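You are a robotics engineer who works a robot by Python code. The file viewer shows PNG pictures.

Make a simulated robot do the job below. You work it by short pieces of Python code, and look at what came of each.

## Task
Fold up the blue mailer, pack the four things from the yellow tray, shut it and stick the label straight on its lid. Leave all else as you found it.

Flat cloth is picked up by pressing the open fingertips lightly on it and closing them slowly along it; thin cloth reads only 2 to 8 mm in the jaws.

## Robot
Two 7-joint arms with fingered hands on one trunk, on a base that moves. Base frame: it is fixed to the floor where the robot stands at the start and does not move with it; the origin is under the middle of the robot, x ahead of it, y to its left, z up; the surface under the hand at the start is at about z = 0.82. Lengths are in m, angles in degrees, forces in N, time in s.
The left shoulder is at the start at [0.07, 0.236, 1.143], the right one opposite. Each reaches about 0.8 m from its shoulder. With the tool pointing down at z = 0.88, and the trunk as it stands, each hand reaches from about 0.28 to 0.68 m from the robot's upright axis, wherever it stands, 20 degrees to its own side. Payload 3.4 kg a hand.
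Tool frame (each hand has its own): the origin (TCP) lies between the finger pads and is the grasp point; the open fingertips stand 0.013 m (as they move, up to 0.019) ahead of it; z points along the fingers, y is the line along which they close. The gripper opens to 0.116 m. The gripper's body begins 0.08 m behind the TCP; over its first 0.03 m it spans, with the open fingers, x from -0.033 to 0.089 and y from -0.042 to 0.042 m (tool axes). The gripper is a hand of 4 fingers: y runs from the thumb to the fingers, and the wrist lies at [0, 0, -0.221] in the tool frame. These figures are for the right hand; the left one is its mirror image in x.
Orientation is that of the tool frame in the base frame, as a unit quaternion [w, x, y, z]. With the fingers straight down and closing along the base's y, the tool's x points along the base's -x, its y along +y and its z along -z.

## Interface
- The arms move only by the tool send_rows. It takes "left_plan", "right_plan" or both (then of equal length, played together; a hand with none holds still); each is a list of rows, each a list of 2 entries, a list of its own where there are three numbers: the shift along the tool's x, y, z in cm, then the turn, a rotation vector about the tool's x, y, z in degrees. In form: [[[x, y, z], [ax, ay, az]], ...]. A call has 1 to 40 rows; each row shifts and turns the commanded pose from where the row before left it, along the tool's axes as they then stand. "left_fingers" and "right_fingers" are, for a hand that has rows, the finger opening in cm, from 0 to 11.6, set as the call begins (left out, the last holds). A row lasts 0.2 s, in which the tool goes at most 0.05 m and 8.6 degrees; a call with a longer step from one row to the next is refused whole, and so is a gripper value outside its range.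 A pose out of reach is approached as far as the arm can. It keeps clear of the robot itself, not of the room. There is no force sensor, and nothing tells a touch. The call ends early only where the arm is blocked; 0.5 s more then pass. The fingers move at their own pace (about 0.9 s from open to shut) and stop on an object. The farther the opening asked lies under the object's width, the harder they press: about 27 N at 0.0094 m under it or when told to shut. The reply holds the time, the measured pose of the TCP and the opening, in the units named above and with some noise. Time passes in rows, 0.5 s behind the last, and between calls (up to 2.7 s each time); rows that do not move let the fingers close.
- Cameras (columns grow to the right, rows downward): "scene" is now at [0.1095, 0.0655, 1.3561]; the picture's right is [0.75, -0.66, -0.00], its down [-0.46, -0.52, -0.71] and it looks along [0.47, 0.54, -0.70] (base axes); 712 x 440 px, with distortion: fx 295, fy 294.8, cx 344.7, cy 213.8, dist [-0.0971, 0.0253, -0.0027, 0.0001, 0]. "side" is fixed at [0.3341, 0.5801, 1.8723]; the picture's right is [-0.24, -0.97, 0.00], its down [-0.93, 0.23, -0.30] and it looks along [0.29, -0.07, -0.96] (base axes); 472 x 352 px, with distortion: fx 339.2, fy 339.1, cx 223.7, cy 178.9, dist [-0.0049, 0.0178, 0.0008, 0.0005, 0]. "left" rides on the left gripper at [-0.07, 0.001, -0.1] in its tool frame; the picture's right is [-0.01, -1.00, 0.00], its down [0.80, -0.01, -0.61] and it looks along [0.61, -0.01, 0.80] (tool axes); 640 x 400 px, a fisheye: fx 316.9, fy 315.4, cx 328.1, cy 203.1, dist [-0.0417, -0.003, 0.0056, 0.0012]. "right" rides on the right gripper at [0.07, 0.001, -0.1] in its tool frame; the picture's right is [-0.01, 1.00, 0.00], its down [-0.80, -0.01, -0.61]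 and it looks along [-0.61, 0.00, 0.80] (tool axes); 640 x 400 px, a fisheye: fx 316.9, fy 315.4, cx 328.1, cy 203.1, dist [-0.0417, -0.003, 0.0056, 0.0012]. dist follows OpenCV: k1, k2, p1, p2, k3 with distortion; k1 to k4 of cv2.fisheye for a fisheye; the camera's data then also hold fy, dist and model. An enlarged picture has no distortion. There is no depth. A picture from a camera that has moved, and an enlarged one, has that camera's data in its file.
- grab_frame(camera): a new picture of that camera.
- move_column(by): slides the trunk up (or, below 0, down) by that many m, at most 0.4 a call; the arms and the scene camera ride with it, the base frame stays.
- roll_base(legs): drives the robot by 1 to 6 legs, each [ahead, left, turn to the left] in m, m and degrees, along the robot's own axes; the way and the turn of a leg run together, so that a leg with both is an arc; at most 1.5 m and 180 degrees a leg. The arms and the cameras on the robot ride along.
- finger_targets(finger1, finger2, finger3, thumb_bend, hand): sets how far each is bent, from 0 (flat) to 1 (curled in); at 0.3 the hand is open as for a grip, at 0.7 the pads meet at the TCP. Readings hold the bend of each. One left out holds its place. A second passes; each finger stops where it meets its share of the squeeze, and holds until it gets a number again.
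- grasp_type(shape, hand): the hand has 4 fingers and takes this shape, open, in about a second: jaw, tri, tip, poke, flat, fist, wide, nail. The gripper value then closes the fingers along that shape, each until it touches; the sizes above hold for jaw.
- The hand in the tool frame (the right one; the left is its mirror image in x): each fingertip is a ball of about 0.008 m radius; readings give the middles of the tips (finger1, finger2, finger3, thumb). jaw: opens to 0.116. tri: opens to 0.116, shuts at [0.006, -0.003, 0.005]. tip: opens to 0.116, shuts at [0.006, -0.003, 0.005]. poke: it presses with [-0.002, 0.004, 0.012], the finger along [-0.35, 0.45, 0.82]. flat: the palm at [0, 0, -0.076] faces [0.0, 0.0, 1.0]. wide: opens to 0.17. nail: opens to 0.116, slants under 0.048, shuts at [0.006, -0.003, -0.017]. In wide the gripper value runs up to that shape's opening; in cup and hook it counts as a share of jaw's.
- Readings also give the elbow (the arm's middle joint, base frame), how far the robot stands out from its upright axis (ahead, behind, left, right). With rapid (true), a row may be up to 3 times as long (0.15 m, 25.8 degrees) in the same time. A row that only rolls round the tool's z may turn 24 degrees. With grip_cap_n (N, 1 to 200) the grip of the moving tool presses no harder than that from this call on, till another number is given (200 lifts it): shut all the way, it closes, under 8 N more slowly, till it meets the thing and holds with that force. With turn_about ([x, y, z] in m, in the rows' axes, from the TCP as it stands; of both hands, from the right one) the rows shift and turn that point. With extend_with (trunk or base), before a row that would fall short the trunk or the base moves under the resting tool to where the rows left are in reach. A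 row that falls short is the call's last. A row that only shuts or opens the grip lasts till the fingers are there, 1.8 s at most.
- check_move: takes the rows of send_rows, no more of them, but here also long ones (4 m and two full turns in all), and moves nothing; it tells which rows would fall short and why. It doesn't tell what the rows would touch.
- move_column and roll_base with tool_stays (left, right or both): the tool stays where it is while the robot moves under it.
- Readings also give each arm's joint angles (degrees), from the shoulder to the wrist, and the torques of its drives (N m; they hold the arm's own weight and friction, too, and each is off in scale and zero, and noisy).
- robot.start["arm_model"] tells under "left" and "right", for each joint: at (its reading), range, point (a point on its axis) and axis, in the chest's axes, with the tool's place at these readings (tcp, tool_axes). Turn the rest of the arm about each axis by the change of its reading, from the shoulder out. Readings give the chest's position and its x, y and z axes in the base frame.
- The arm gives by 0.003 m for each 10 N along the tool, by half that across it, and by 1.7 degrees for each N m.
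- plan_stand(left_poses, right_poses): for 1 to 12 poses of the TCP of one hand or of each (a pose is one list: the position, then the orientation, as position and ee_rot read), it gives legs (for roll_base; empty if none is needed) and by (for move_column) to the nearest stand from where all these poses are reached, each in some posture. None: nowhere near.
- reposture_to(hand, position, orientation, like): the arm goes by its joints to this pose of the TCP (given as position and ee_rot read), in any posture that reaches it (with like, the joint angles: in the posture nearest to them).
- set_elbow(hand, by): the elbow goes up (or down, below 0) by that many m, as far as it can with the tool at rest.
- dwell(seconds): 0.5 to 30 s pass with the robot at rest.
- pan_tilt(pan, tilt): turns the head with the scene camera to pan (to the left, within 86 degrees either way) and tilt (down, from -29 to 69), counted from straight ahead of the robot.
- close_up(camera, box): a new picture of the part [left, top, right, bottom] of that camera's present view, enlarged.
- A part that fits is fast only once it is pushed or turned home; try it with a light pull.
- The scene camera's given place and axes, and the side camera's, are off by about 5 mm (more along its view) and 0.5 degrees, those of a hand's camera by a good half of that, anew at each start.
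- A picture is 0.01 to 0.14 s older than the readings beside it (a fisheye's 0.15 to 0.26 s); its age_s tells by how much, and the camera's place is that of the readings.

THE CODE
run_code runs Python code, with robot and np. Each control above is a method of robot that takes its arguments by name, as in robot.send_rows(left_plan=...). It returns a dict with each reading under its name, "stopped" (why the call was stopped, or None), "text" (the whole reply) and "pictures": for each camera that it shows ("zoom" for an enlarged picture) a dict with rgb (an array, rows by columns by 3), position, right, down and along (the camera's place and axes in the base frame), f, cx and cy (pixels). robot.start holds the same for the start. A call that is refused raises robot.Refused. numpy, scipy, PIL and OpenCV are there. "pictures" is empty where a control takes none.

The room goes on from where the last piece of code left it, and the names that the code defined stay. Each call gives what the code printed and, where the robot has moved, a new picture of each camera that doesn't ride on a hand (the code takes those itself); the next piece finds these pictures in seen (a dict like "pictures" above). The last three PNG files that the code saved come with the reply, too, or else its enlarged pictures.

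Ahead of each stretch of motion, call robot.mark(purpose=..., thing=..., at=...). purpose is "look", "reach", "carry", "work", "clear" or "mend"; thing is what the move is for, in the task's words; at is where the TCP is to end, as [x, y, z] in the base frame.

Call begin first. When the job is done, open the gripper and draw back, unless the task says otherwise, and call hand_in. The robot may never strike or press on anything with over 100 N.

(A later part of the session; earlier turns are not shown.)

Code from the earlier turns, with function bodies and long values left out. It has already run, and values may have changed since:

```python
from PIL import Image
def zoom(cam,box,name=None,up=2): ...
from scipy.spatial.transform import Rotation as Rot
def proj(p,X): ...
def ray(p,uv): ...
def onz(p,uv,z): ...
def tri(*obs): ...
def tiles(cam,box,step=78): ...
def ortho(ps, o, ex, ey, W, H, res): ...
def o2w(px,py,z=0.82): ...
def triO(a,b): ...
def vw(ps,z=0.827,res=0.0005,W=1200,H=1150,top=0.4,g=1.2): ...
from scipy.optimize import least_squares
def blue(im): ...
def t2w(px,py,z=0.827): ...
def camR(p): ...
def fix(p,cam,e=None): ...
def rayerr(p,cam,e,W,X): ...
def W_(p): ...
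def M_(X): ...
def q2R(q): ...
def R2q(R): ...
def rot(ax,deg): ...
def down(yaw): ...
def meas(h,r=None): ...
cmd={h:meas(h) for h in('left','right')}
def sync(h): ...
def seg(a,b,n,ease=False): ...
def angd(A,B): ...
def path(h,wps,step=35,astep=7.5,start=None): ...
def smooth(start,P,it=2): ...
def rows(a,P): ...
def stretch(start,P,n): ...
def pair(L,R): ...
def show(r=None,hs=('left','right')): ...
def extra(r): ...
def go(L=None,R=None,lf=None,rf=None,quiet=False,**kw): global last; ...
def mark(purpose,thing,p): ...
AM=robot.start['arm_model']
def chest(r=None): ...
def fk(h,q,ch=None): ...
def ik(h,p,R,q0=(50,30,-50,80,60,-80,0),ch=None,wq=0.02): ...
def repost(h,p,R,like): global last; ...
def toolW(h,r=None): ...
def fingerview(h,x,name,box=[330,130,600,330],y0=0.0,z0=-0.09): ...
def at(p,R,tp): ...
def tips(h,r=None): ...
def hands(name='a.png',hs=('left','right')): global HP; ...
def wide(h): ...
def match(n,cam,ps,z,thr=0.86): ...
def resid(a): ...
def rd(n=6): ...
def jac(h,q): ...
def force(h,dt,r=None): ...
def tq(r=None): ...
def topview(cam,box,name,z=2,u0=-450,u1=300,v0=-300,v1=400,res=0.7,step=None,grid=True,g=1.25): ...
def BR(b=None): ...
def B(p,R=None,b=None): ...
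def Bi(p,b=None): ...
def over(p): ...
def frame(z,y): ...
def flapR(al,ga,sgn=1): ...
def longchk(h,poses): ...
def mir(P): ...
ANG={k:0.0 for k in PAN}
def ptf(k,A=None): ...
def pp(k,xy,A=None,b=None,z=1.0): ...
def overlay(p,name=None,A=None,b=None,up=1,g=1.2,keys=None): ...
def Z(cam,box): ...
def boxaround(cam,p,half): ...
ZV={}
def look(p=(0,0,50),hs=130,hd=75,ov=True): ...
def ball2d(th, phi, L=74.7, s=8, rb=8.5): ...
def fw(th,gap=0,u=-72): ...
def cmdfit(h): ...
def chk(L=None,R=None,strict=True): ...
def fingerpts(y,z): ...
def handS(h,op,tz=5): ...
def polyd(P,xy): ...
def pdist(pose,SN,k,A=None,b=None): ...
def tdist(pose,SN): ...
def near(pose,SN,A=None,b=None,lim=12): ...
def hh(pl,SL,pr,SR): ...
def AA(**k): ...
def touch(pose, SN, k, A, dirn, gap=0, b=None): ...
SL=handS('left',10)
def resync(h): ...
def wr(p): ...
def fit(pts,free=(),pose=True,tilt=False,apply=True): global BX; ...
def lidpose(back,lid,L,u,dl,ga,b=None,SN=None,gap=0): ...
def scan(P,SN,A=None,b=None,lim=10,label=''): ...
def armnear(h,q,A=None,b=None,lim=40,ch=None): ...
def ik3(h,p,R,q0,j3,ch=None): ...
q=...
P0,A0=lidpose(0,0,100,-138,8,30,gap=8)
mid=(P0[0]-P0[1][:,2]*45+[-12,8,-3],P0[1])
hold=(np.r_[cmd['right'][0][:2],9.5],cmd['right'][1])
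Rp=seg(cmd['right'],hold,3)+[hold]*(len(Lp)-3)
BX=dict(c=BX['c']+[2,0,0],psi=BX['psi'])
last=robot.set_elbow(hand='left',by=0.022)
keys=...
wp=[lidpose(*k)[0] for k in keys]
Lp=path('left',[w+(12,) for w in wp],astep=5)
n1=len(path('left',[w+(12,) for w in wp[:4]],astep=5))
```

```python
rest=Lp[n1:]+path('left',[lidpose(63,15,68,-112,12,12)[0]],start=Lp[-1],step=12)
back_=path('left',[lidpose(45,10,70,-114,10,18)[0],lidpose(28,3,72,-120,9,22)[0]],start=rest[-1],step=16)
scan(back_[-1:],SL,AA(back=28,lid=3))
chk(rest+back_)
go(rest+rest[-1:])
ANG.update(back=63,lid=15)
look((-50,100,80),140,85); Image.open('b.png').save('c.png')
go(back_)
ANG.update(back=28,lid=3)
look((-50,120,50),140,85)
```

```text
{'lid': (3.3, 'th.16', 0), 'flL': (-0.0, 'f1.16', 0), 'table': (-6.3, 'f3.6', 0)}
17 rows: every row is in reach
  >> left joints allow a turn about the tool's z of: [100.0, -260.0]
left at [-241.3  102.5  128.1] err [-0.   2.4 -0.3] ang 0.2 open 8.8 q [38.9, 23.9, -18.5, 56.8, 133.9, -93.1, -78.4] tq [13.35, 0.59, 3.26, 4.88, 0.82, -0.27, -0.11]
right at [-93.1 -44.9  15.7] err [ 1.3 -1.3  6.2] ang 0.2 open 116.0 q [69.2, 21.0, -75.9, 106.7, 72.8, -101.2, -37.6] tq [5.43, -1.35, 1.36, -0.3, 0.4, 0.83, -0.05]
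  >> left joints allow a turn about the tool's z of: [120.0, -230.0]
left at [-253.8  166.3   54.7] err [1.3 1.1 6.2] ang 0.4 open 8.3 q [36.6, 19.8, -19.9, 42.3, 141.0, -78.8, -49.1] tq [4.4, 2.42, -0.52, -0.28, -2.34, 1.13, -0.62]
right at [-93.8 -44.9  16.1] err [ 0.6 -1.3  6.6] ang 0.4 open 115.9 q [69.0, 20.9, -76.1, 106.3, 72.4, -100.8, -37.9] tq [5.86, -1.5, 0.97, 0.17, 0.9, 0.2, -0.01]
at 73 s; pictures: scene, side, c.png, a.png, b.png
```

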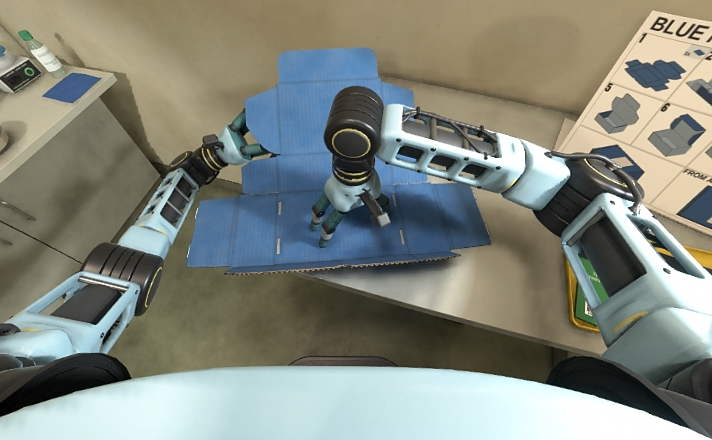

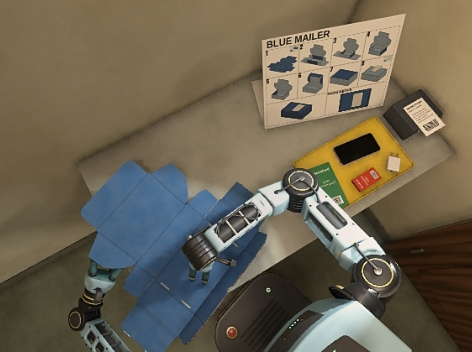

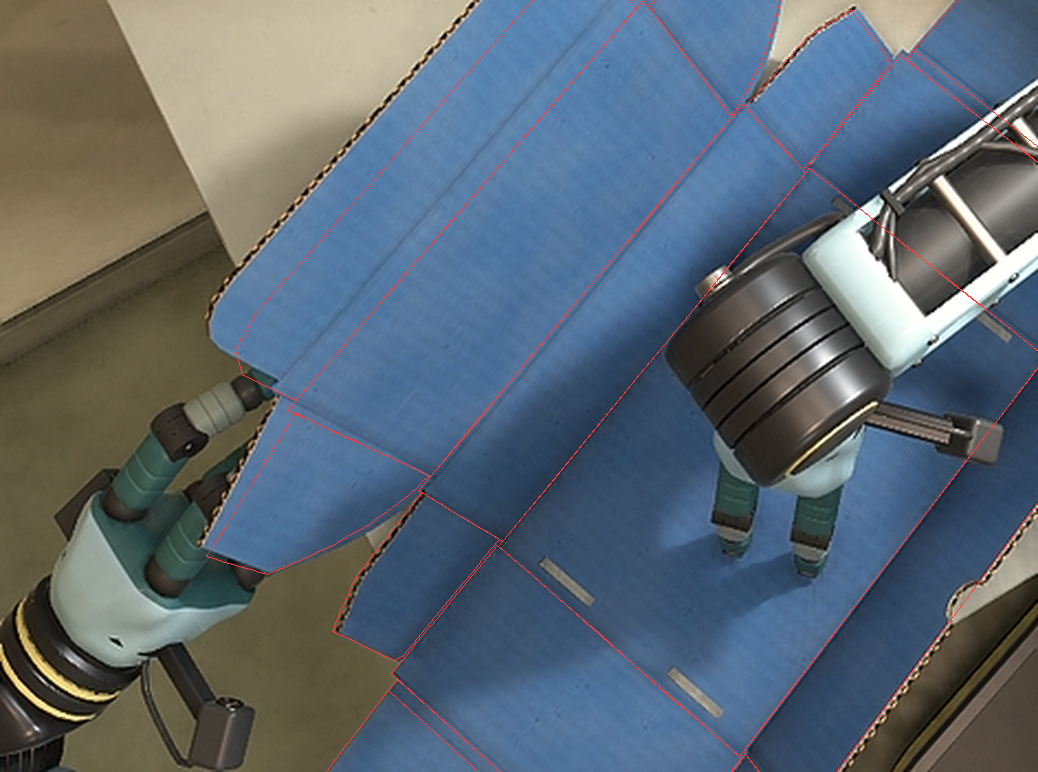

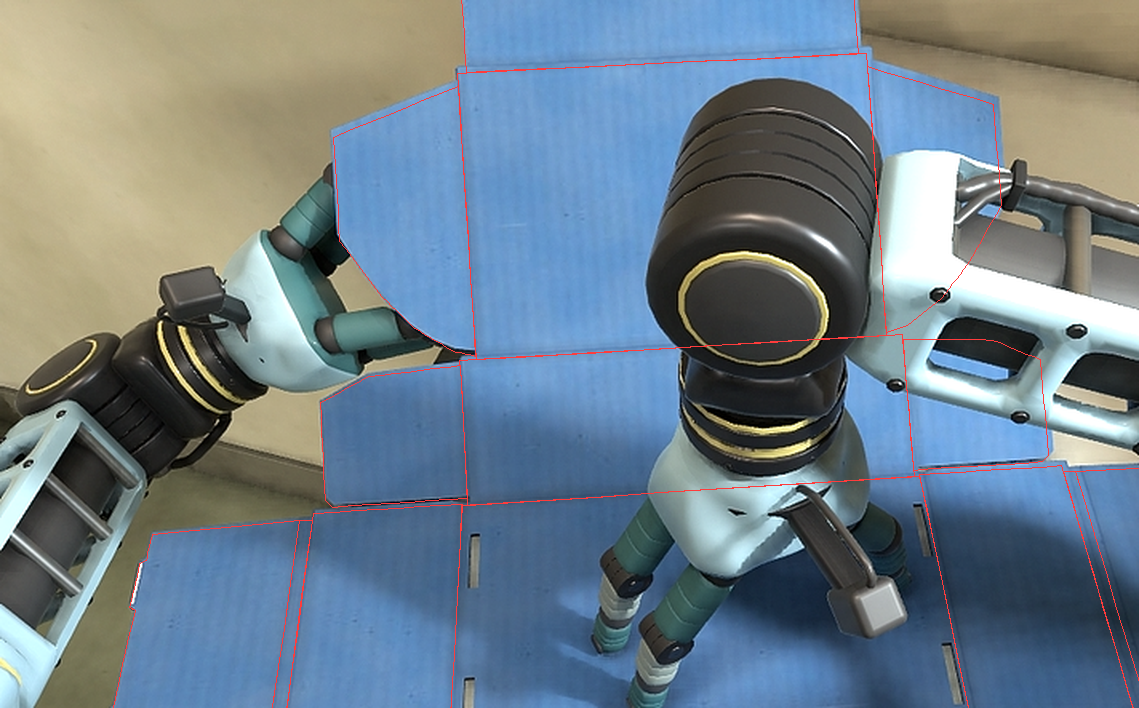

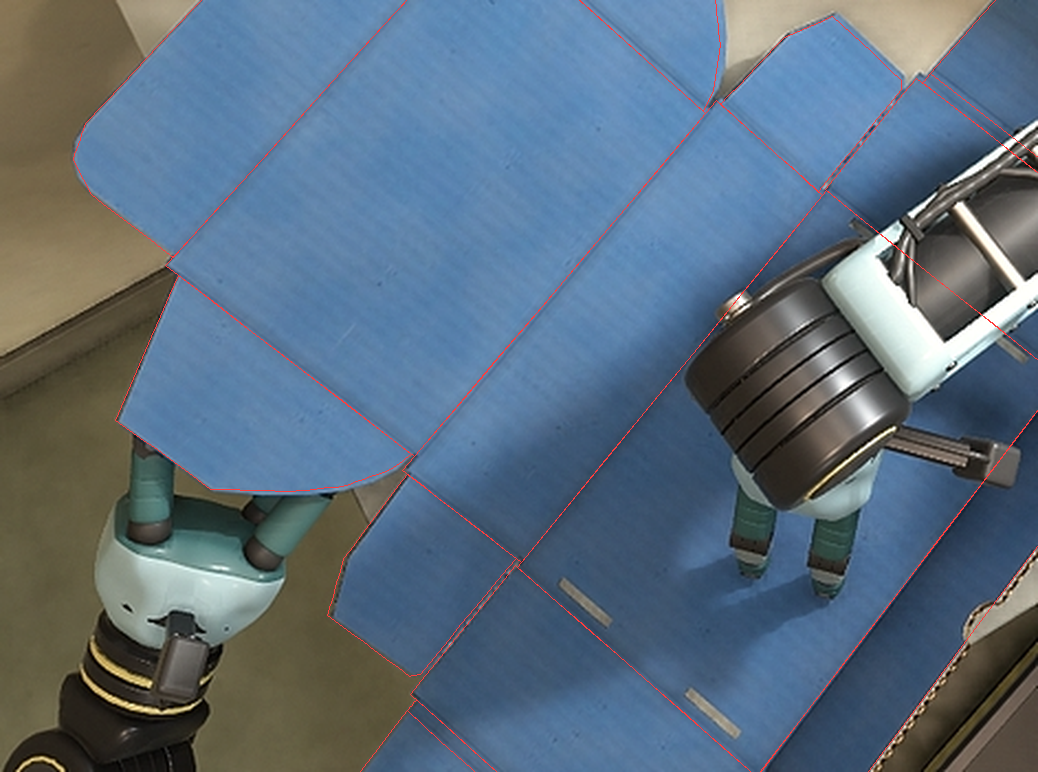

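```python
def scan(P,SN,A=None,b=None,lim=10,label='',ok=(),minc=1.0):
    w={}
    for i,p in enumerate(P):
        Ai=A[i] if isinstance(A,list) else A
        for k,v in near(p,SN,Ai,b,lim).items():
            if k not in w or v[0]<w[k][0]: w[k]=(v[0],v[1],i)
    print(label,w)
    bad={k:v for k,v in w.items() if v[0]<minc and k not in ok}
    if bad: raise RuntimeError('would touch %s'%bad)
ANG.update(back=29,lid=4)
SR100=handS('right',100)
Rh=BR()@rot('v',7)@down(270)
hold=at(B([252,0,10-6.5]),Rh,[19,0,5])
Rp=smooth(cmd['right'],path('right',[(cmd['right'][0]+[0,0,22],None,10),(B([205,-3,45]),BR()@rot('v',5)@down(262),22),(hold[0]+[0,0,14],Rh,12)]),1)
Rp+=seg(Rp[-1],hold,3)
scan(Rp,SR100,ok=('base','inR','table'))
for bk in(60,90,120,150): print(near(hold,SR100,AA(back=bk,lid=12),lim=30))
Lp=seg(cmd['left'],(cmd['left'][0]+[0,0,9],cmd['left'][1]),2); Lp+=[Lp[-1]]*(len(Rp)-2)
chk(Lp,Rp)
mark('reach','blue mailer, hold its right flap down',hold[0])
go(Lp,Rp,rf=100)
look((20,60,30),170,100)
```

```text
{'base': (1.7, 'th.16', 0), 'table': (-4.5, 'th.16', 17), 'inR': (-6.5, 'th.16', 17), 'spR': (7.5, 'f3.16', 17)}
{'feR': (26.1, 'f2.16'), 'beR': (26.1, 'f3.16'), 'outR': (13.4, 'f3.16'), 'spR': (7.5, 'f3.16'), 'inR': (-6.5, 'th.16'), 'table': (-4.5, 'th.16')}
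{'feR': (26.1, 'f2.16'), 'beR': (24.0, 'f3.16'), 'outR': (13.4, 'f3.16'), 'spR': (7.5, 'f3.16'), 'inR': (-6.5, 'th.16'), 'table': (-4.5, 'th.16')}
{'feR': (26.1, 'f2.16'), 'beR': (20.4, 'f3.13'), 'flR': (15.9, 'block'), 'outR': (13.4, 'f3.16'), 'spR': (7.5, 'f3.16'), 'inR': (-6.5, 'th.16'), 'table': (-4.5, 'th.16')}
{'feR': (26.1, 'f2.16'), 'beR': (18.8, 'f3.16'), 'outR': (13.4, 'f3.16'), 'spR': (7.5, 'f3.16'), 'inR': (-6.5, 'th.16'), 'table': (-4.5, 'th.16')}
18 rows: every row is in reach
  >> left joints allow a turn about the tool's z of: [130.0, -220.0]
  >> right joints allow a turn about the tool's z of: [300.0, -30.0]
left at [-255.   166.    57.7] err [0.2 0.7 0.2] ang 0.2 open 9.9 q [35.8, 20.2, -19.5, 44.1, 140.9, -78.4, -48.9] tq [12.59, 1.65, 2.91, 4.94, 0.7, -0.29, -0.07]
right at [116.8 -24.5  17.3] err [0.9 0.9 6.5] ang 0.7 open 98.9 q [66.4, 64.5, -70.4, 118.0, 84.6, -88.1, -133.4] tq [2.49, 1.01, -0.28, -1.13, 0.12, -0.02, -0.02]
at 78 s; pictures: scene, side, a.png, b.png
```

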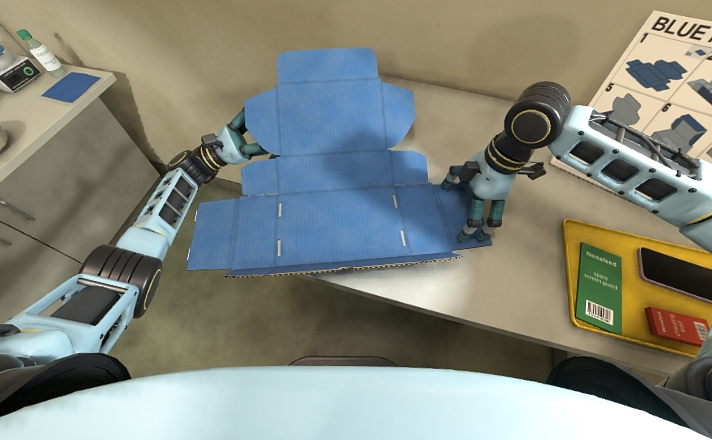

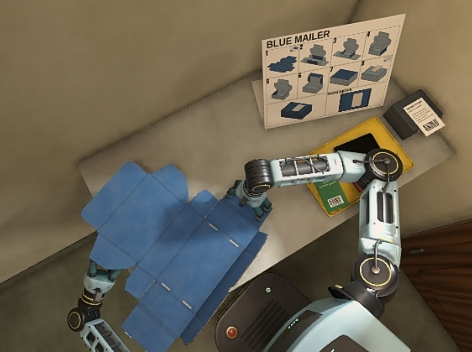

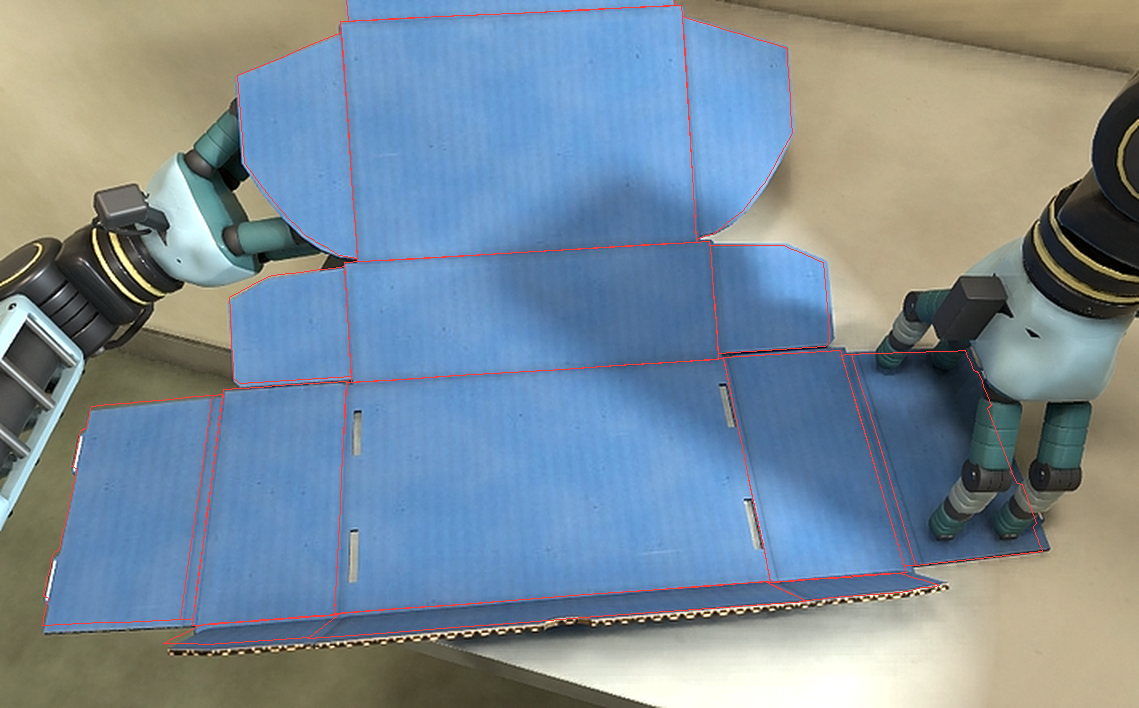

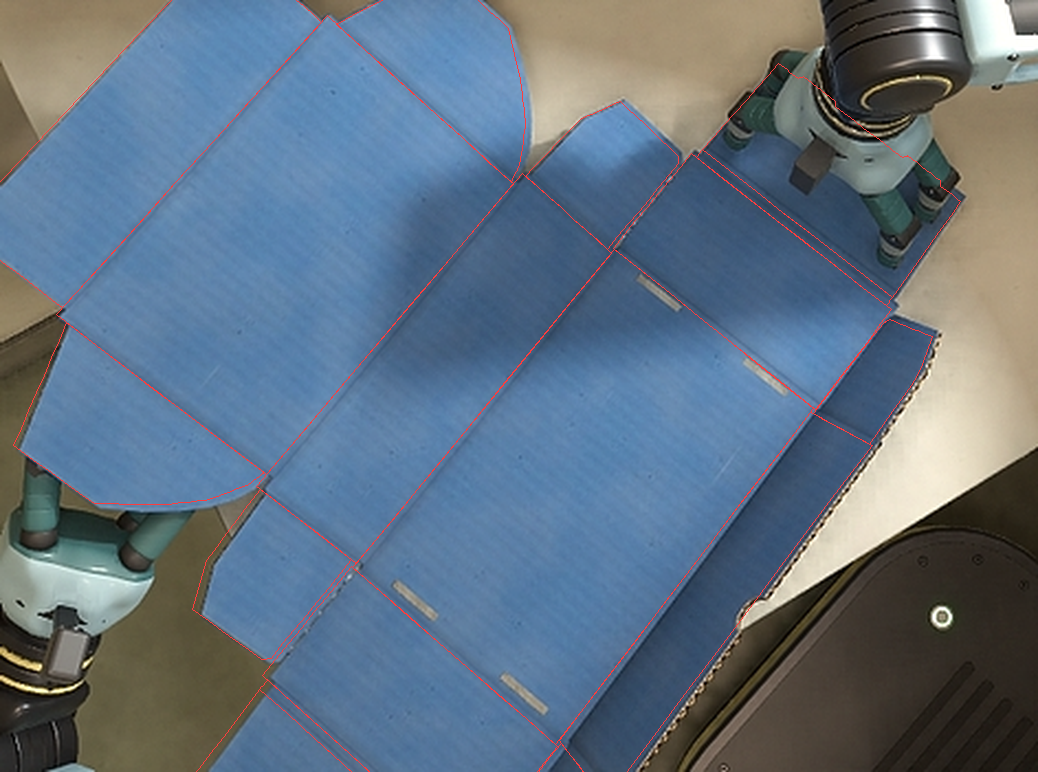

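```python
ANG['front']=58
keys=[(45,7,68,-112,10,18),(63,10,62,-106,12,12),(85,10,56,-102,16,4),(105,10,52,-100,20,0),(125,10,48,-100,25,0),(145,9,42,-100,30,0),(157,5,33,-100,33,0),(164,-6,25,-100,35,0),(170,-14,20,-100,36,0)]
wp=[lidpose(*k)[0] for k in keys]
q=last['left_joint angles']
for k,w in zip(keys,wp):
    q,e,el=ik('left',*w,q0=q); A=AA(back=k[0],lid=k[1]); print(k[:2],np.round(Bi(w[0])),near(w,SL,A,lim=15),q,e,armnear('left',q,A,lim=25))
Lp=path('left',[w+(14,) for w in wp],astep=5.5)
n1=len(path('left',[w+(14,) for w in wp[:4]],astep=5.5))
chk(Lp)
```

```text
(45, 7) [-114.  193.   90.] {'lid': (0.1, 'th.16'), 'flL': (0.0, 'th.16')} [ 40.5  19.6 -19.8  41.4 138.9 -88.7 -65.1] 0.0 {'inL': (22.7, 'fore')}
(63, 10) [-107.  156.  119.] {'lid': (-0.0, 'th.16'), 'beL': (14.3, 'th.6'), 'flL': (-0.0, 'f1.16')} [ 39.5  22.5 -19.3  52.8 134.1 -93.2 -76.2] 0.0 {}
(85, 10) [-102.  106.  134.] {'lid': (-0.0, 'th.16'), 'flL': (0.8, 'f1.16')} [ 35.8  27.3 -17.8  71.  126.3 -94.7 -84.9] 0.0 {}
(105, 10) [-98.  60. 133.] {'lid': (-0.0, 'th.16'), 'flL': (1.6, 'th.15')} [ 29.7  32.1 -15.6  88.4 120.1 -93.1 -94.4] 0.0 {}
(125, 10) [-97.  19. 117.] {'lid': (-0.0, 'f1.16'), 'flL': (1.9, 'f1.15')} [  22.6   36.2  -13.5  102.6  114.2  -91.3 -107.6] 0.0 {}
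(145, 9) [-95. -11.  88.] {'back': (14.1, 'th.11'), 'lid': (-0.0, 'th.16'), 'flL': (2.2, 'th.16')} [  14.    39.8  -11.   115.3  105.1  -87.2 -120.4] 0.0 {}
(157, 5) [-94. -16.  67.] {'back': (9.7, 'th.13'), 'lid': (0.0, 'f1.16'), 'beL': (11.5, 'th.12'), 'flL': (2.2, 'f1.16')} [  10.7   40.5  -11.   119.    99.2  -85.3 -126.3] 0.0 {}
(164, -6) [-93.  -9.  57.] {'back': (5.3, 'th.15'), 'lid': (0.0, 'f1.16'), 'beL': (8.0, 'th.13'), 'flL': (2.2, 'f1.16')} [  14.    38.4  -13.5  114.4   98.5  -88.8 -124.5] 0.0 {}
(170, -14) [-93.  -5.  47.] {'back': (2.4, 'th.16'), 'lid': (0.0, 'f1.16'), 'beL': (6.5, 'th.13'), 'flL': (2.2, 'f1.16')} [  15.4   37.2  -14.9  111.6   97.9  -90.3 -124.4] 0.0 {}
30 rows: every row is in reach
at 78 s; pictures: scene, side
```

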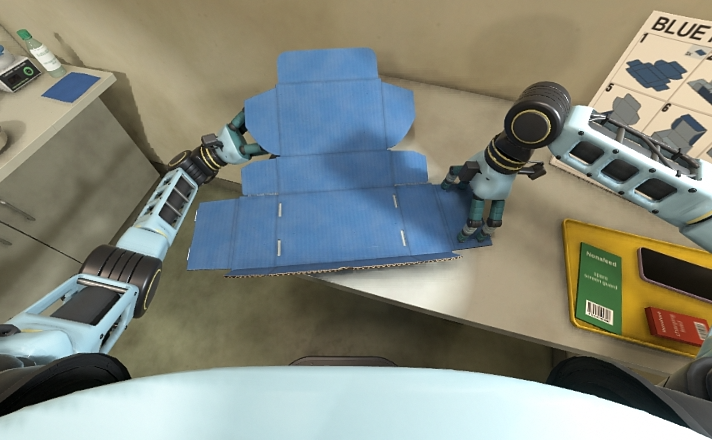

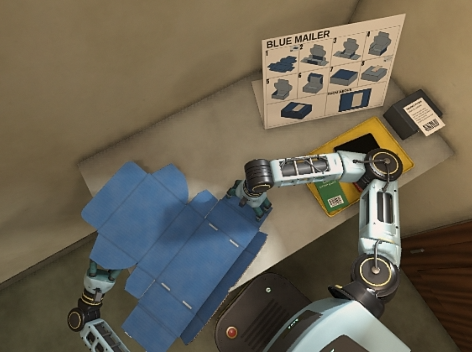

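```python
mark('work','blue mailer, back wall',wp[-1][0])
go(Lp[:n1])
ANG.update(back=105,lid=10)
look((0,20,60),170,100)
```

```text
>> left joints allow a turn about the tool's z of: [80.0, -290.0]
left at [-218.2    9.   132.3] err [ 1.4 -0.7 -0.5] ang 0.2 open 10.1 q [29.8, 34.5, -18.0, 90.2, 122.3, -90.7, -94.9] tq [10.34, 3.11, 4.73, 3.86, 0.62, -0.11, -0.15]
right at [116.8 -24.9  17.2] err [0.9 0.5 6.4] ang 0.7 open 98.7 q [66.5, 64.3, -70.4, 117.8, 84.8, -88.5, -133.8] tq [2.96, 1.08, 0.47, -1.03, 0.03, 0.25, 0.14]
at 82 s; pictures: scene, side, a.png, b.png
```

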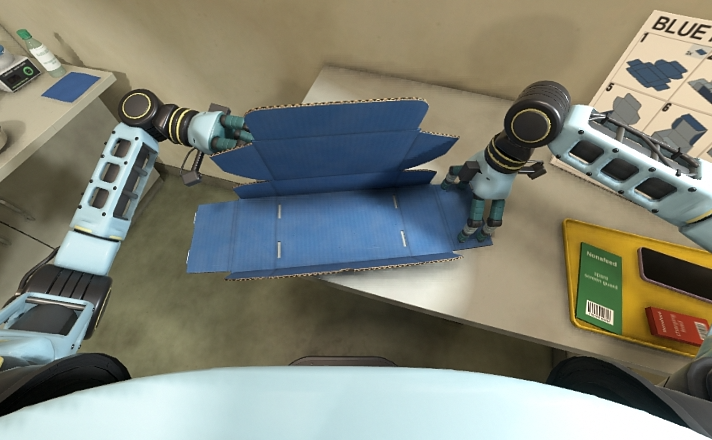

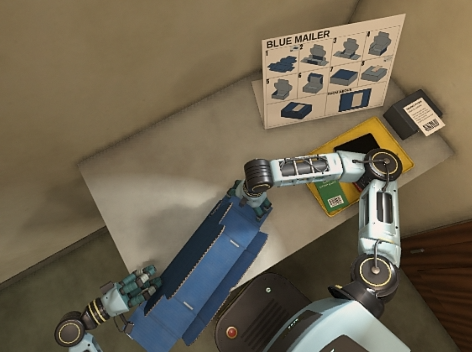

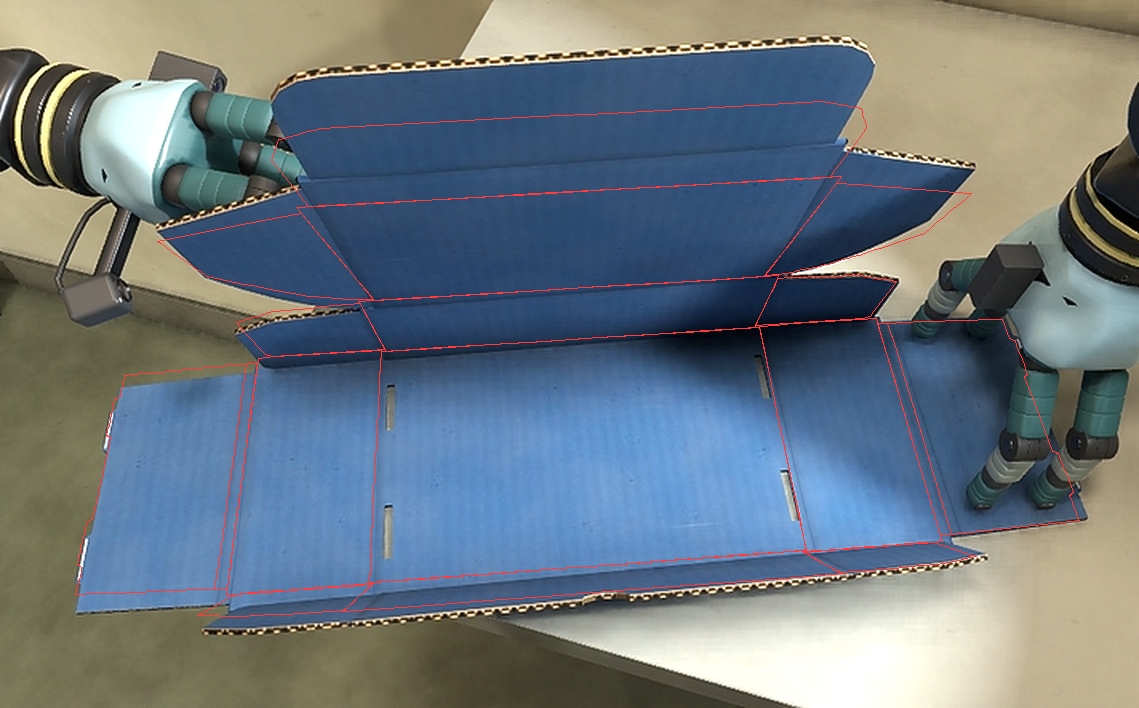

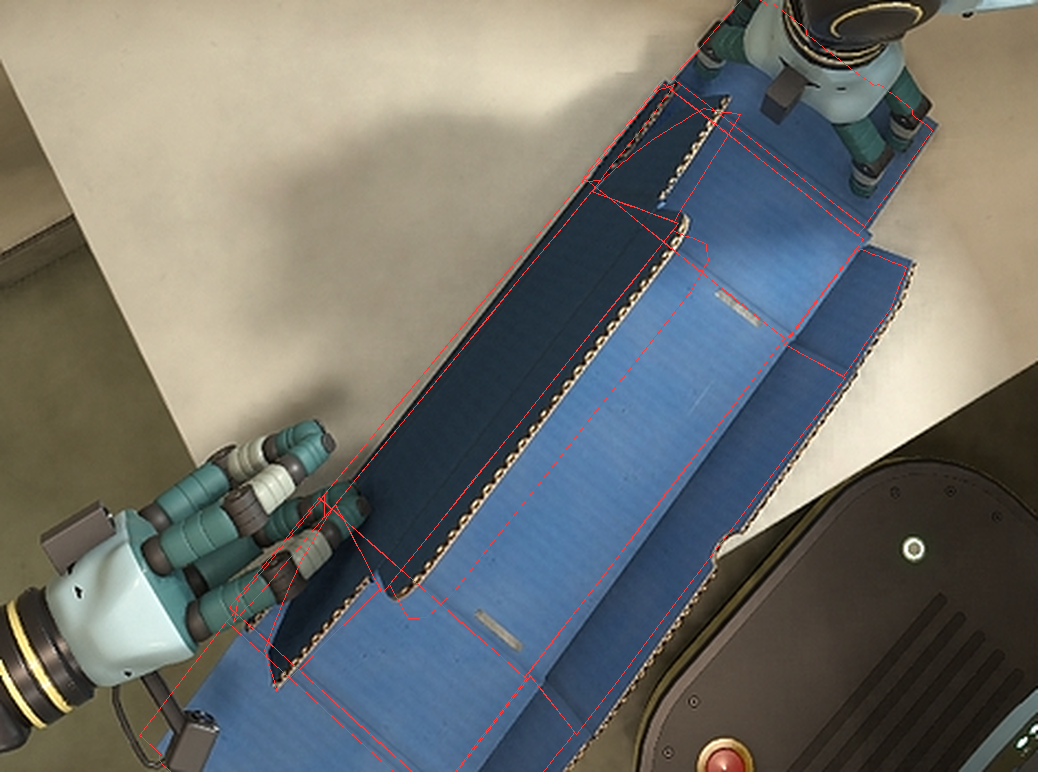

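```python
fit([('scene','base',(-111.5,40.5),(390,408)),('scene','base',(-111.5,-40.5),(388,532)),('scene','base',(111.5,-40.5),(789,495)),('scene','feL',(-186.6,-133),(203,631)),('scene','lid',(106.7,300),(846,143)),('scene','lid',(-106.7,300),(299,180)),('scene','beR',(186.6,133.5),(897,279)),('scene','beL',(-186.6,133.5),(238,327)),
('side','base',(-111.5,-40.5),(498,631)),('side','base',(111.5,-40.5),(738,309)),('side','front',(0,-140),(716,548)),('side','flL',(-172,270),(278,686)),('side','flR',(172,270),(728,98))],free=['front','back','lid','flL'])
keys=[(125,10,48,-100,25,0),(145,9,42,-100,30,0),(157,5,33,-100,33,0),(164,-6,25,-100,35,0),(170,-13,20,-100,36,0)]
ANG['flL']=0
wp=[lidpose(*k)[0] for k in keys]
Lp=path('left',[w+(13,) for w in wp[:3]]+[w+(7,) for w in wp[3:]],astep=5.5)
chk(Lp)
go(Lp+Lp[-1:]*2)
ANG.update(back=170,lid=-13)
look((0,-20,40),170,100); hands('c.png')
```

```text
c [-114.7  -48.3    0. ] psi 5.1 {'front': 58.0, 'back': 101.0, 'lid': 9.7, 'flL': 4.6} res [0.8 0.  1.7 0.2 1.2 0.3 0.5 0.7 1.3 0.3 1.9 0.4 0.8]
14 rows: every row is in reach
  >> left joints allow a turn about the tool's z of: [50.0, -300.0]
  >> stopped in row 15 (left hand): the arm was blocked; the commanded pose is now the measured one
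STOPPED stopped in row 15 (left hand): the arm was blocked; the commanded pose is now the measured one
left at [-204.4  -62.3   70. ] err [ 2.4  0.1 23. ] ang 2.2 open 7.6 q [16.0, 42.5, -15.8, 118.3, 100.3, -85.3, -121.5] tq [2.12, 6.56, 2.42, -1.63, -3.66, -0.82, -0.2]
right at [117.8 -25.8  18.6] err [ 1.8 -0.4  7.8] ang 0.8 open 98.6 q [66.8, 63.9, -70.3, 117.4, 85.1, -89.0, -133.4] tq [6.86, 1.29, 4.22, 0.37, 0.41, 0.34, -0.06]
Traceback (most recent call last):
  File "code48", line 9, in <module>
    go(Lp+Lp[-1:]*2)
    ~~^^^^^^^^^^^^^^
  File "code12", line 86, in go
    print('STOPPED',r['stopped']); show(); raise RuntimeError('stopped')
                                           ^^^^^^^^^^^^^^^^^^^^^^^^^^^^^
RuntimeError: stopped
at 86 s; pictures: scene, side
```

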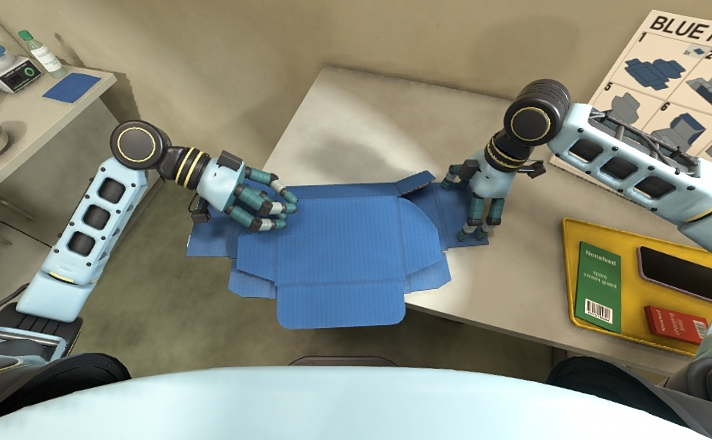

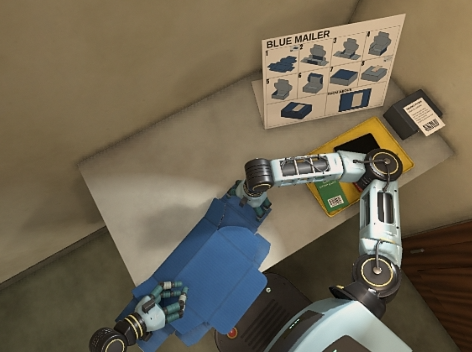

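```python
print(cmdfit('left'),cmdfit('right'))
print(force('left',np.array(last['left_joint torques'])-np.array([9.3,3.3,4.7,4.2,0.7,-0.1,-0.15])))
ANG.update(back=150,lid=15)
look((0,-20,40),170,100); hands('c.png')
```

```text
[-0.9808  0.8999 -5.6433] [-1.5675  0.855  -2.1234]
[ 0.5 -8.3 21.1]
at 86 s; pictures: scene, side, a.png, b.png, c.png
```

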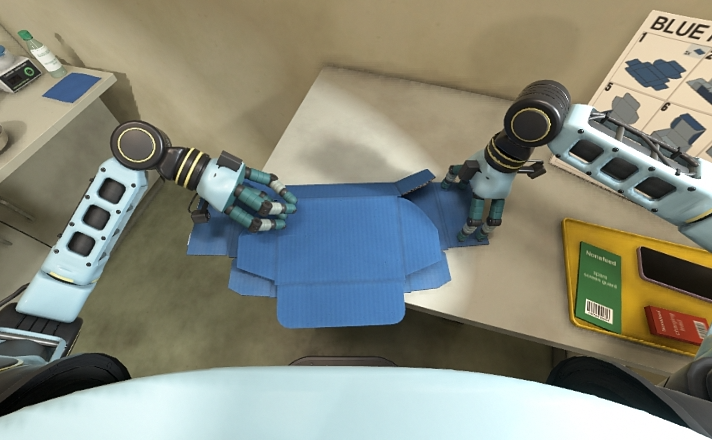

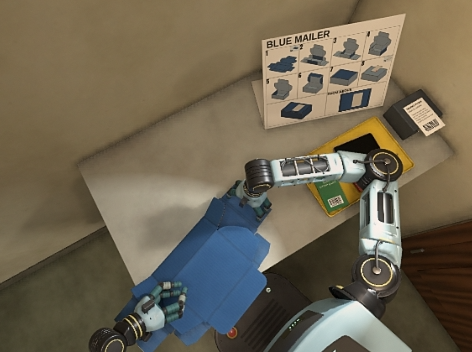

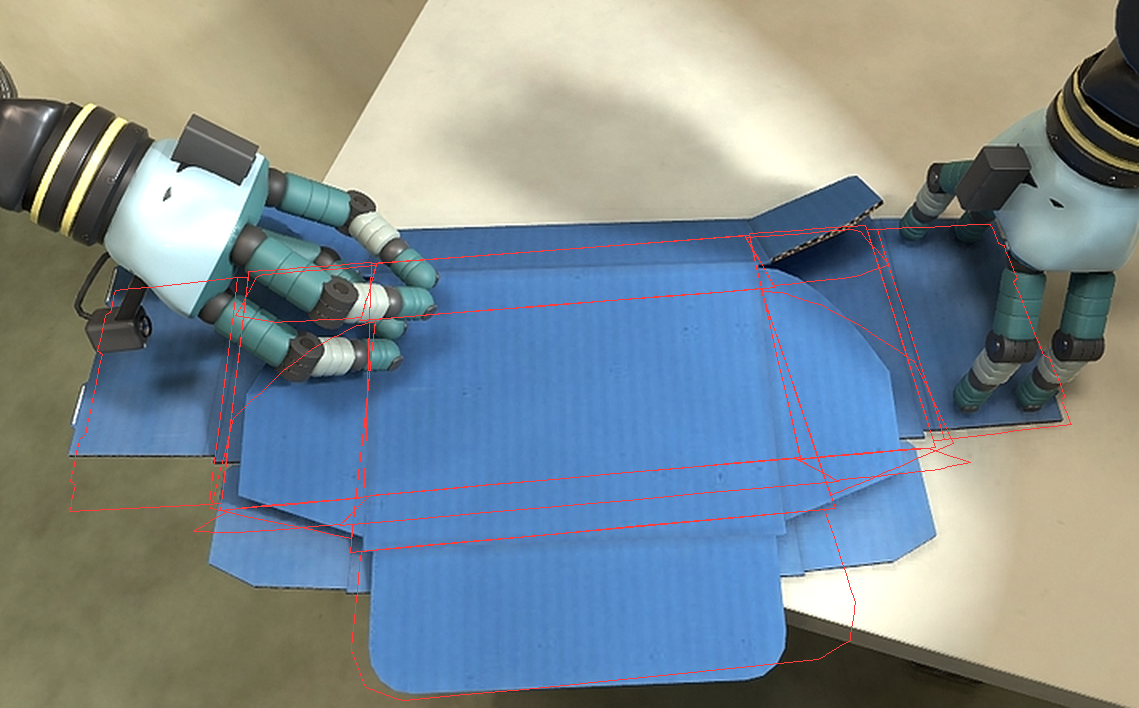

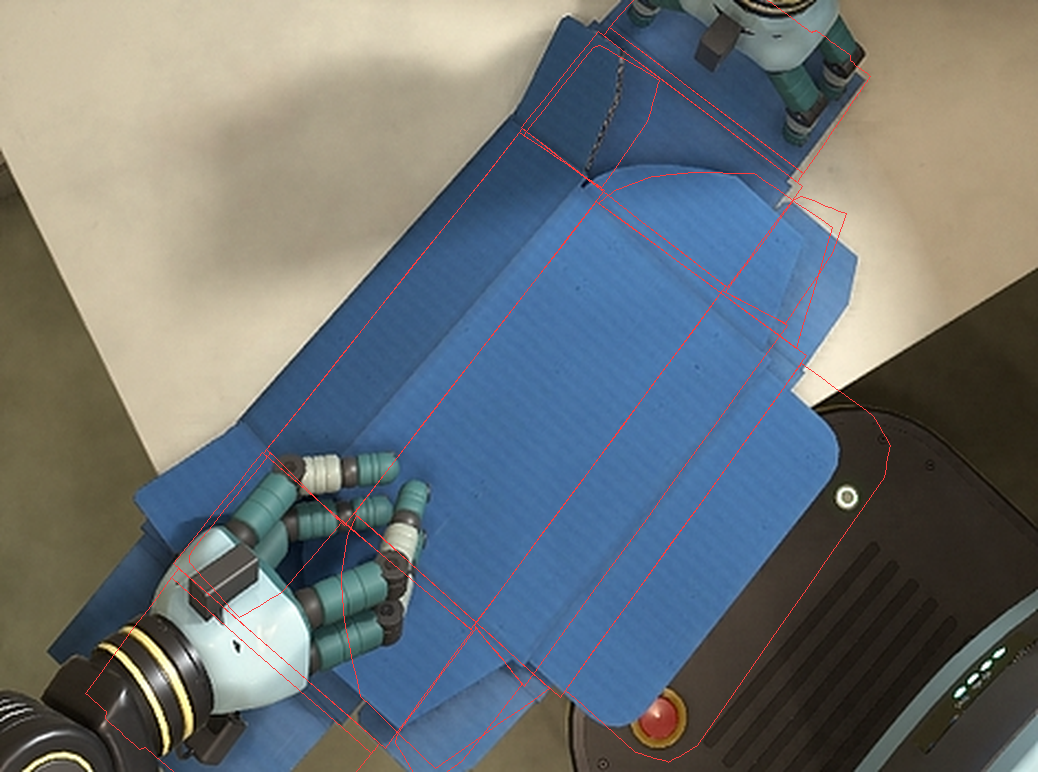

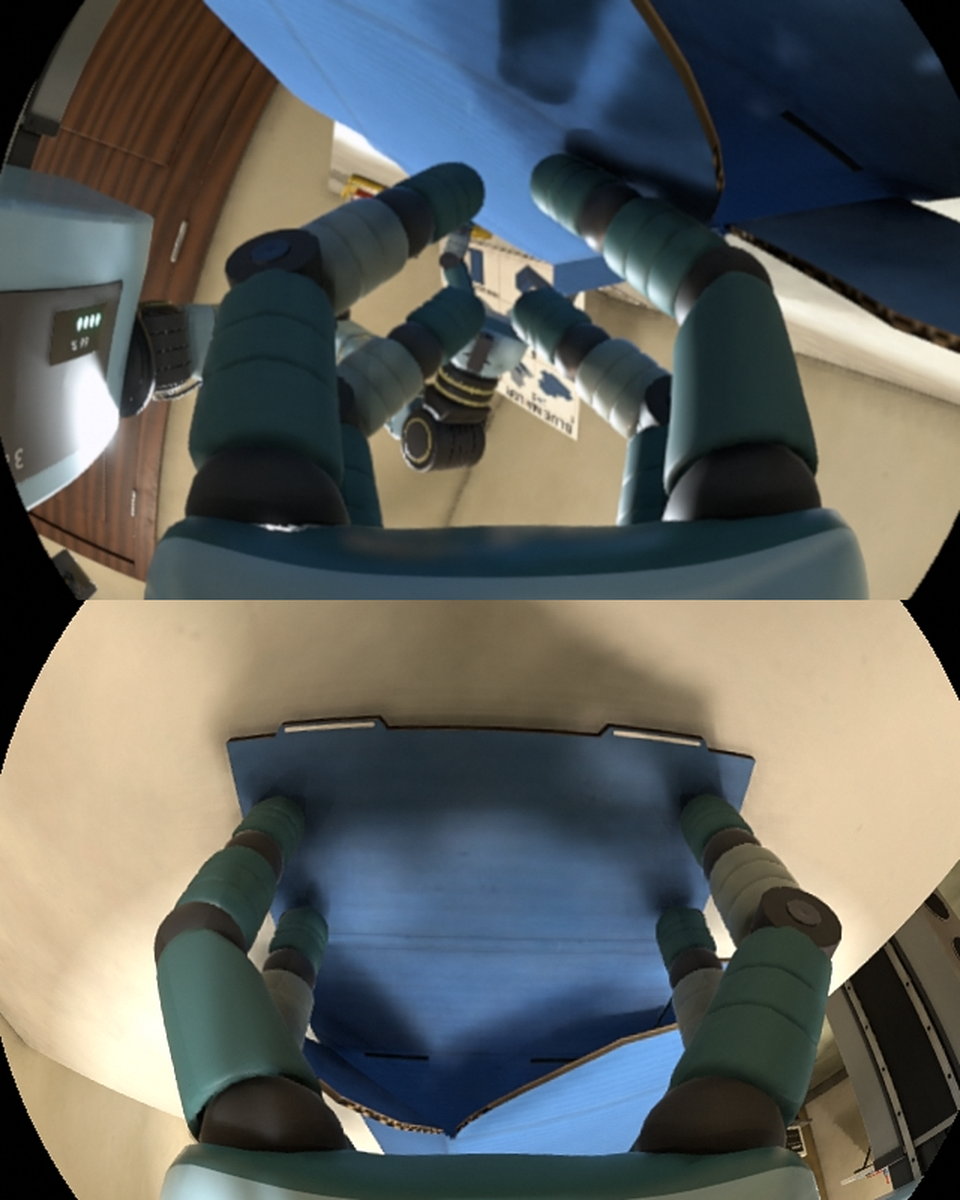

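```python
ANG.update(back=135,lid=55,front=20,beR=-25,beL=-25)
fit([('scene','inL',(-272.2,-70.4),(70,456)),('scene','inR',(272.2,-70.4),(1062,420)),('scene','feL',(-186.6,-133),(210,563)),('scene','feR',(186.6,-133),(935,536)),('scene','lid',(106.7,300),(785,534)),('scene','lid',(-106.7,300),(362,549)),('scene','back',(115,151.2),(757,266)),('scene','beR',(186.6,133.5),(883,202)),('scene','back',(115,76),(750,219)),
('side','back',(-115,76),(243,423)),('side','back',(115,151.2),(584,186)),('side','lid',(-106.7,300),(529,669)),('side','feR',(186.6,-133),(857,259)),('side','back',(115,76),(516,116)),('side','beL',(-186.6,83),(134,495))],free=['front','back','lid','beR','beL'])
overlay(ZV['scene'],'a.png',up=1.6)
print(near(meas('left'),SL))
p=zoom('right',[190,270,470,400],'b.png',2)
```

```text
c [-117.3  -31.9    0. ] psi 2.0 {'front': 1.7, 'back': 147.5, 'lid': 42.0, 'beR': -25.1, 'beL': -26.5} res [1.4 1.6 0.3 0.3 1.3 1.1 7.8 0.9 3.1 2.6 5.4 3.4 0.7 4.1 0.9]
{'back': (8.9, 'th.8'), 'lid': (3.5, 'th.16'), 'beL': (5.8, 'th.6'), 'flL': (4.8, 'th.13')}
at 86 s; pictures: a.png, b.png
```

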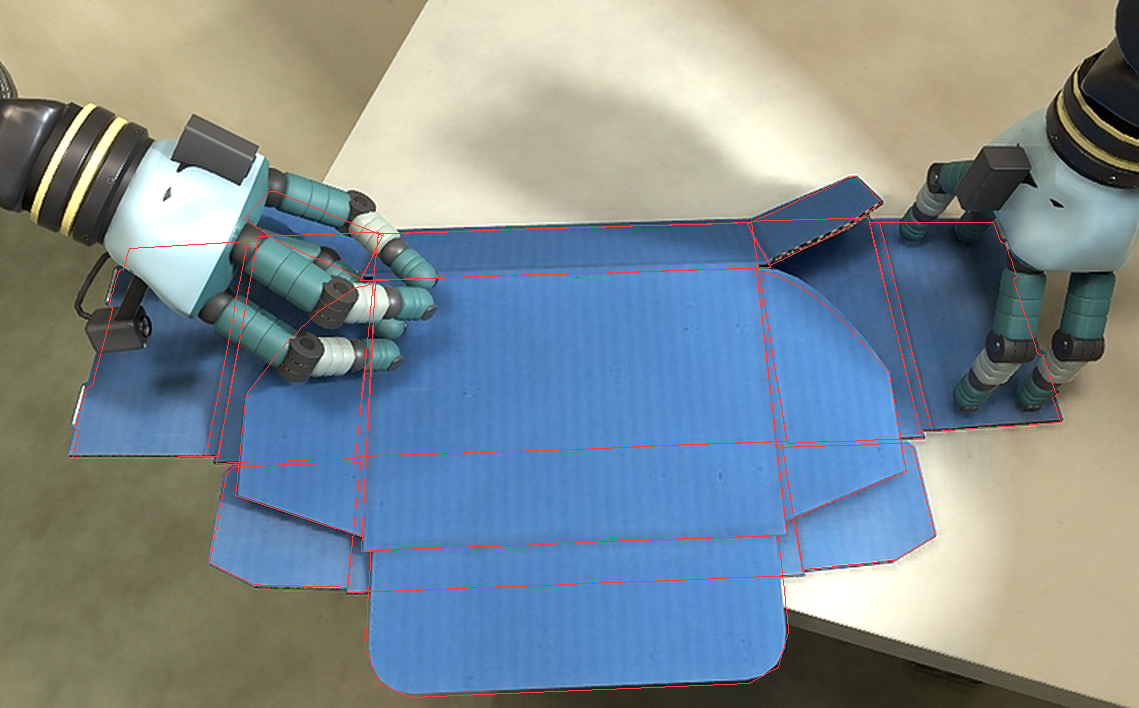

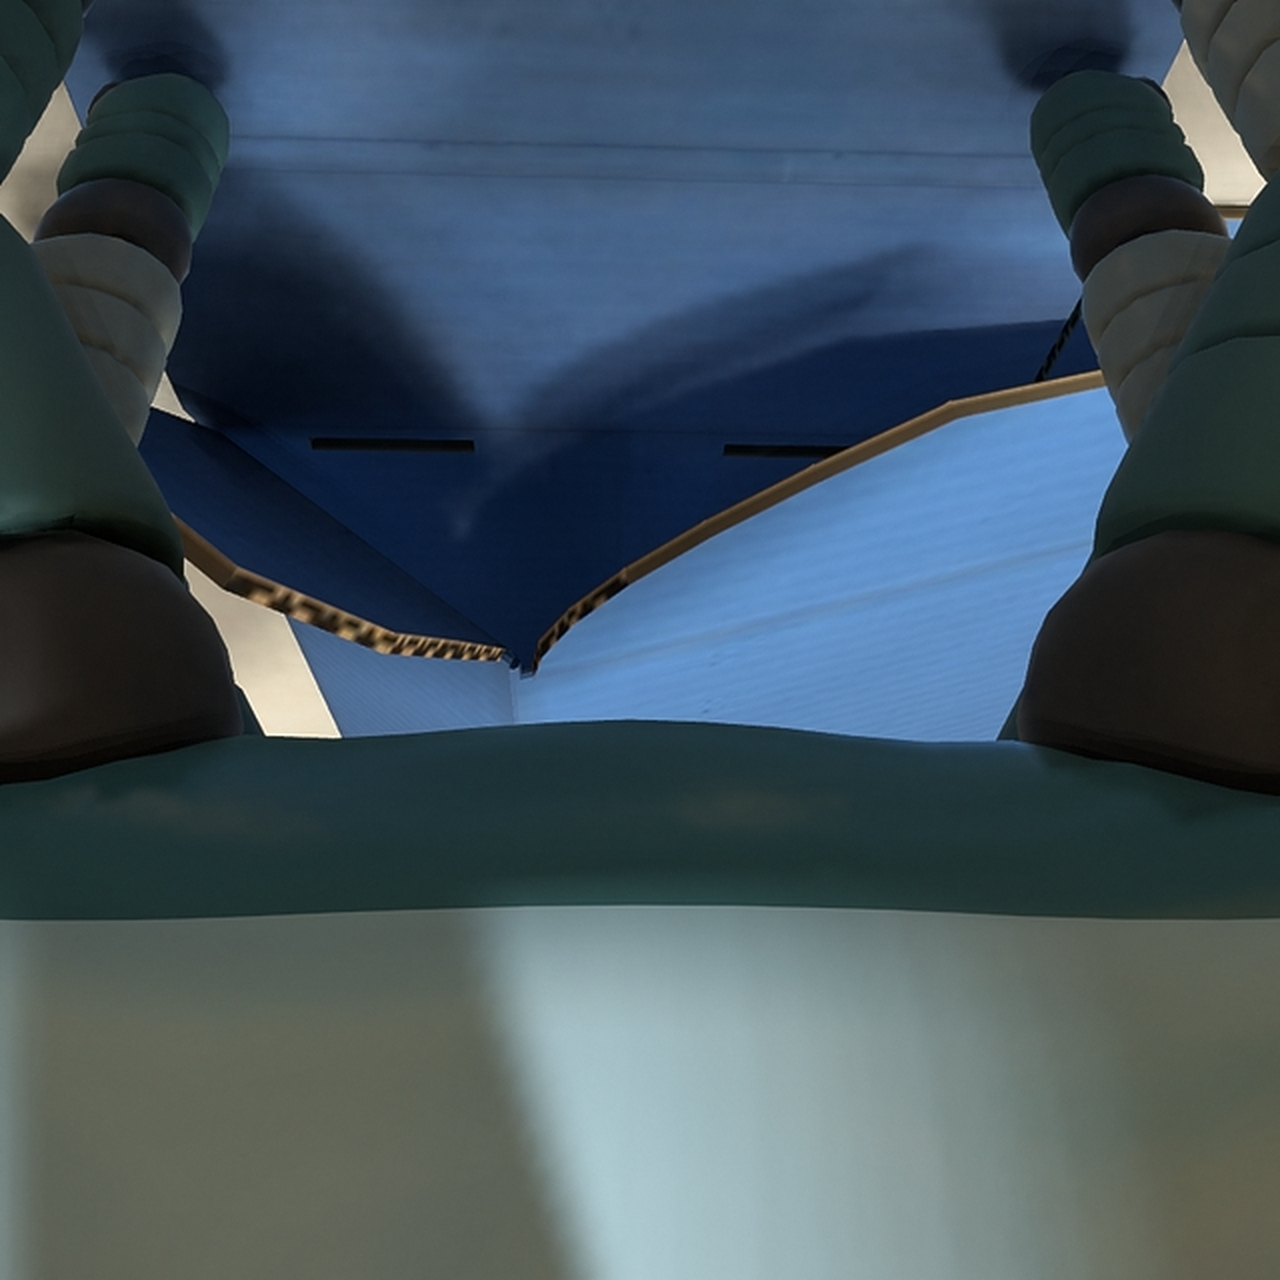

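```python
resync('left');resync('right')
print(Bi(cmd['left'][0]))
ANG.update(beR=0,beL=0)
keys=[(138,30,25,-92,25,0),(120,24,35,-96,22,0),(100,20,42,-100,18,3),(80,18,48,-104,14,8),(62,14,52,-108,12,12)]
wp=[lidpose(*k)[0] for k in keys]
Lp=path('left',[w+(16,) for w in wp],astep=6.5)
hold=(np.r_[cmd['right'][0][:2],12],cmd['right'][1])
Rp=seg(cmd['right'],hold,2)+[hold]*(len(Lp)-2)
scan(Lp,SL,ok=('lid','back','flL','beL'))
chk(Lp,Rp)
mark('clear','blue mailer, back wall',wp[-1][0])
go(Lp,Rp)
ANG.update(back=72,lid=18,front=45)
look((0,20,60),170,100)
```

```text
[-89.0164 -26.4434  64.3567]
 {'back': (4.9, 'th.10', 0), 'lid': (2.5, 'th.16', 0), 'beL': (7.0, 'th.10', 0), 'flL': (3.8, 'th.13', 0)}
19 rows: every row is in reach
  >> left joints allow a turn about the tool's z of: [90.0, -260.0]
  >> right joints allow a turn about the tool's z of: [300.0, -30.0]
left at [-231.5  116.7  110.4] err [-0.1  0.9 -0.3] ang 0.9 open 6.1 q [46.2, 18.1, -19.1, 40.0, 130.4, -100.0, -81.9] tq [13.28, 1.42, 2.95, 4.75, 0.66, 0.1, -0.06]
right at [115.9 -25.   17.5] err [-0.3 -0.1  5.5] ang 0.6 open 100.1 q [66.6, 64.0, -70.4, 117.8, 84.5, -88.7, -133.3] tq [3.16, 0.86, 1.03, -0.45, 0.4, -0.04, -0.01]
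at 91 s; pictures: scene, side, a.png, b.png
```

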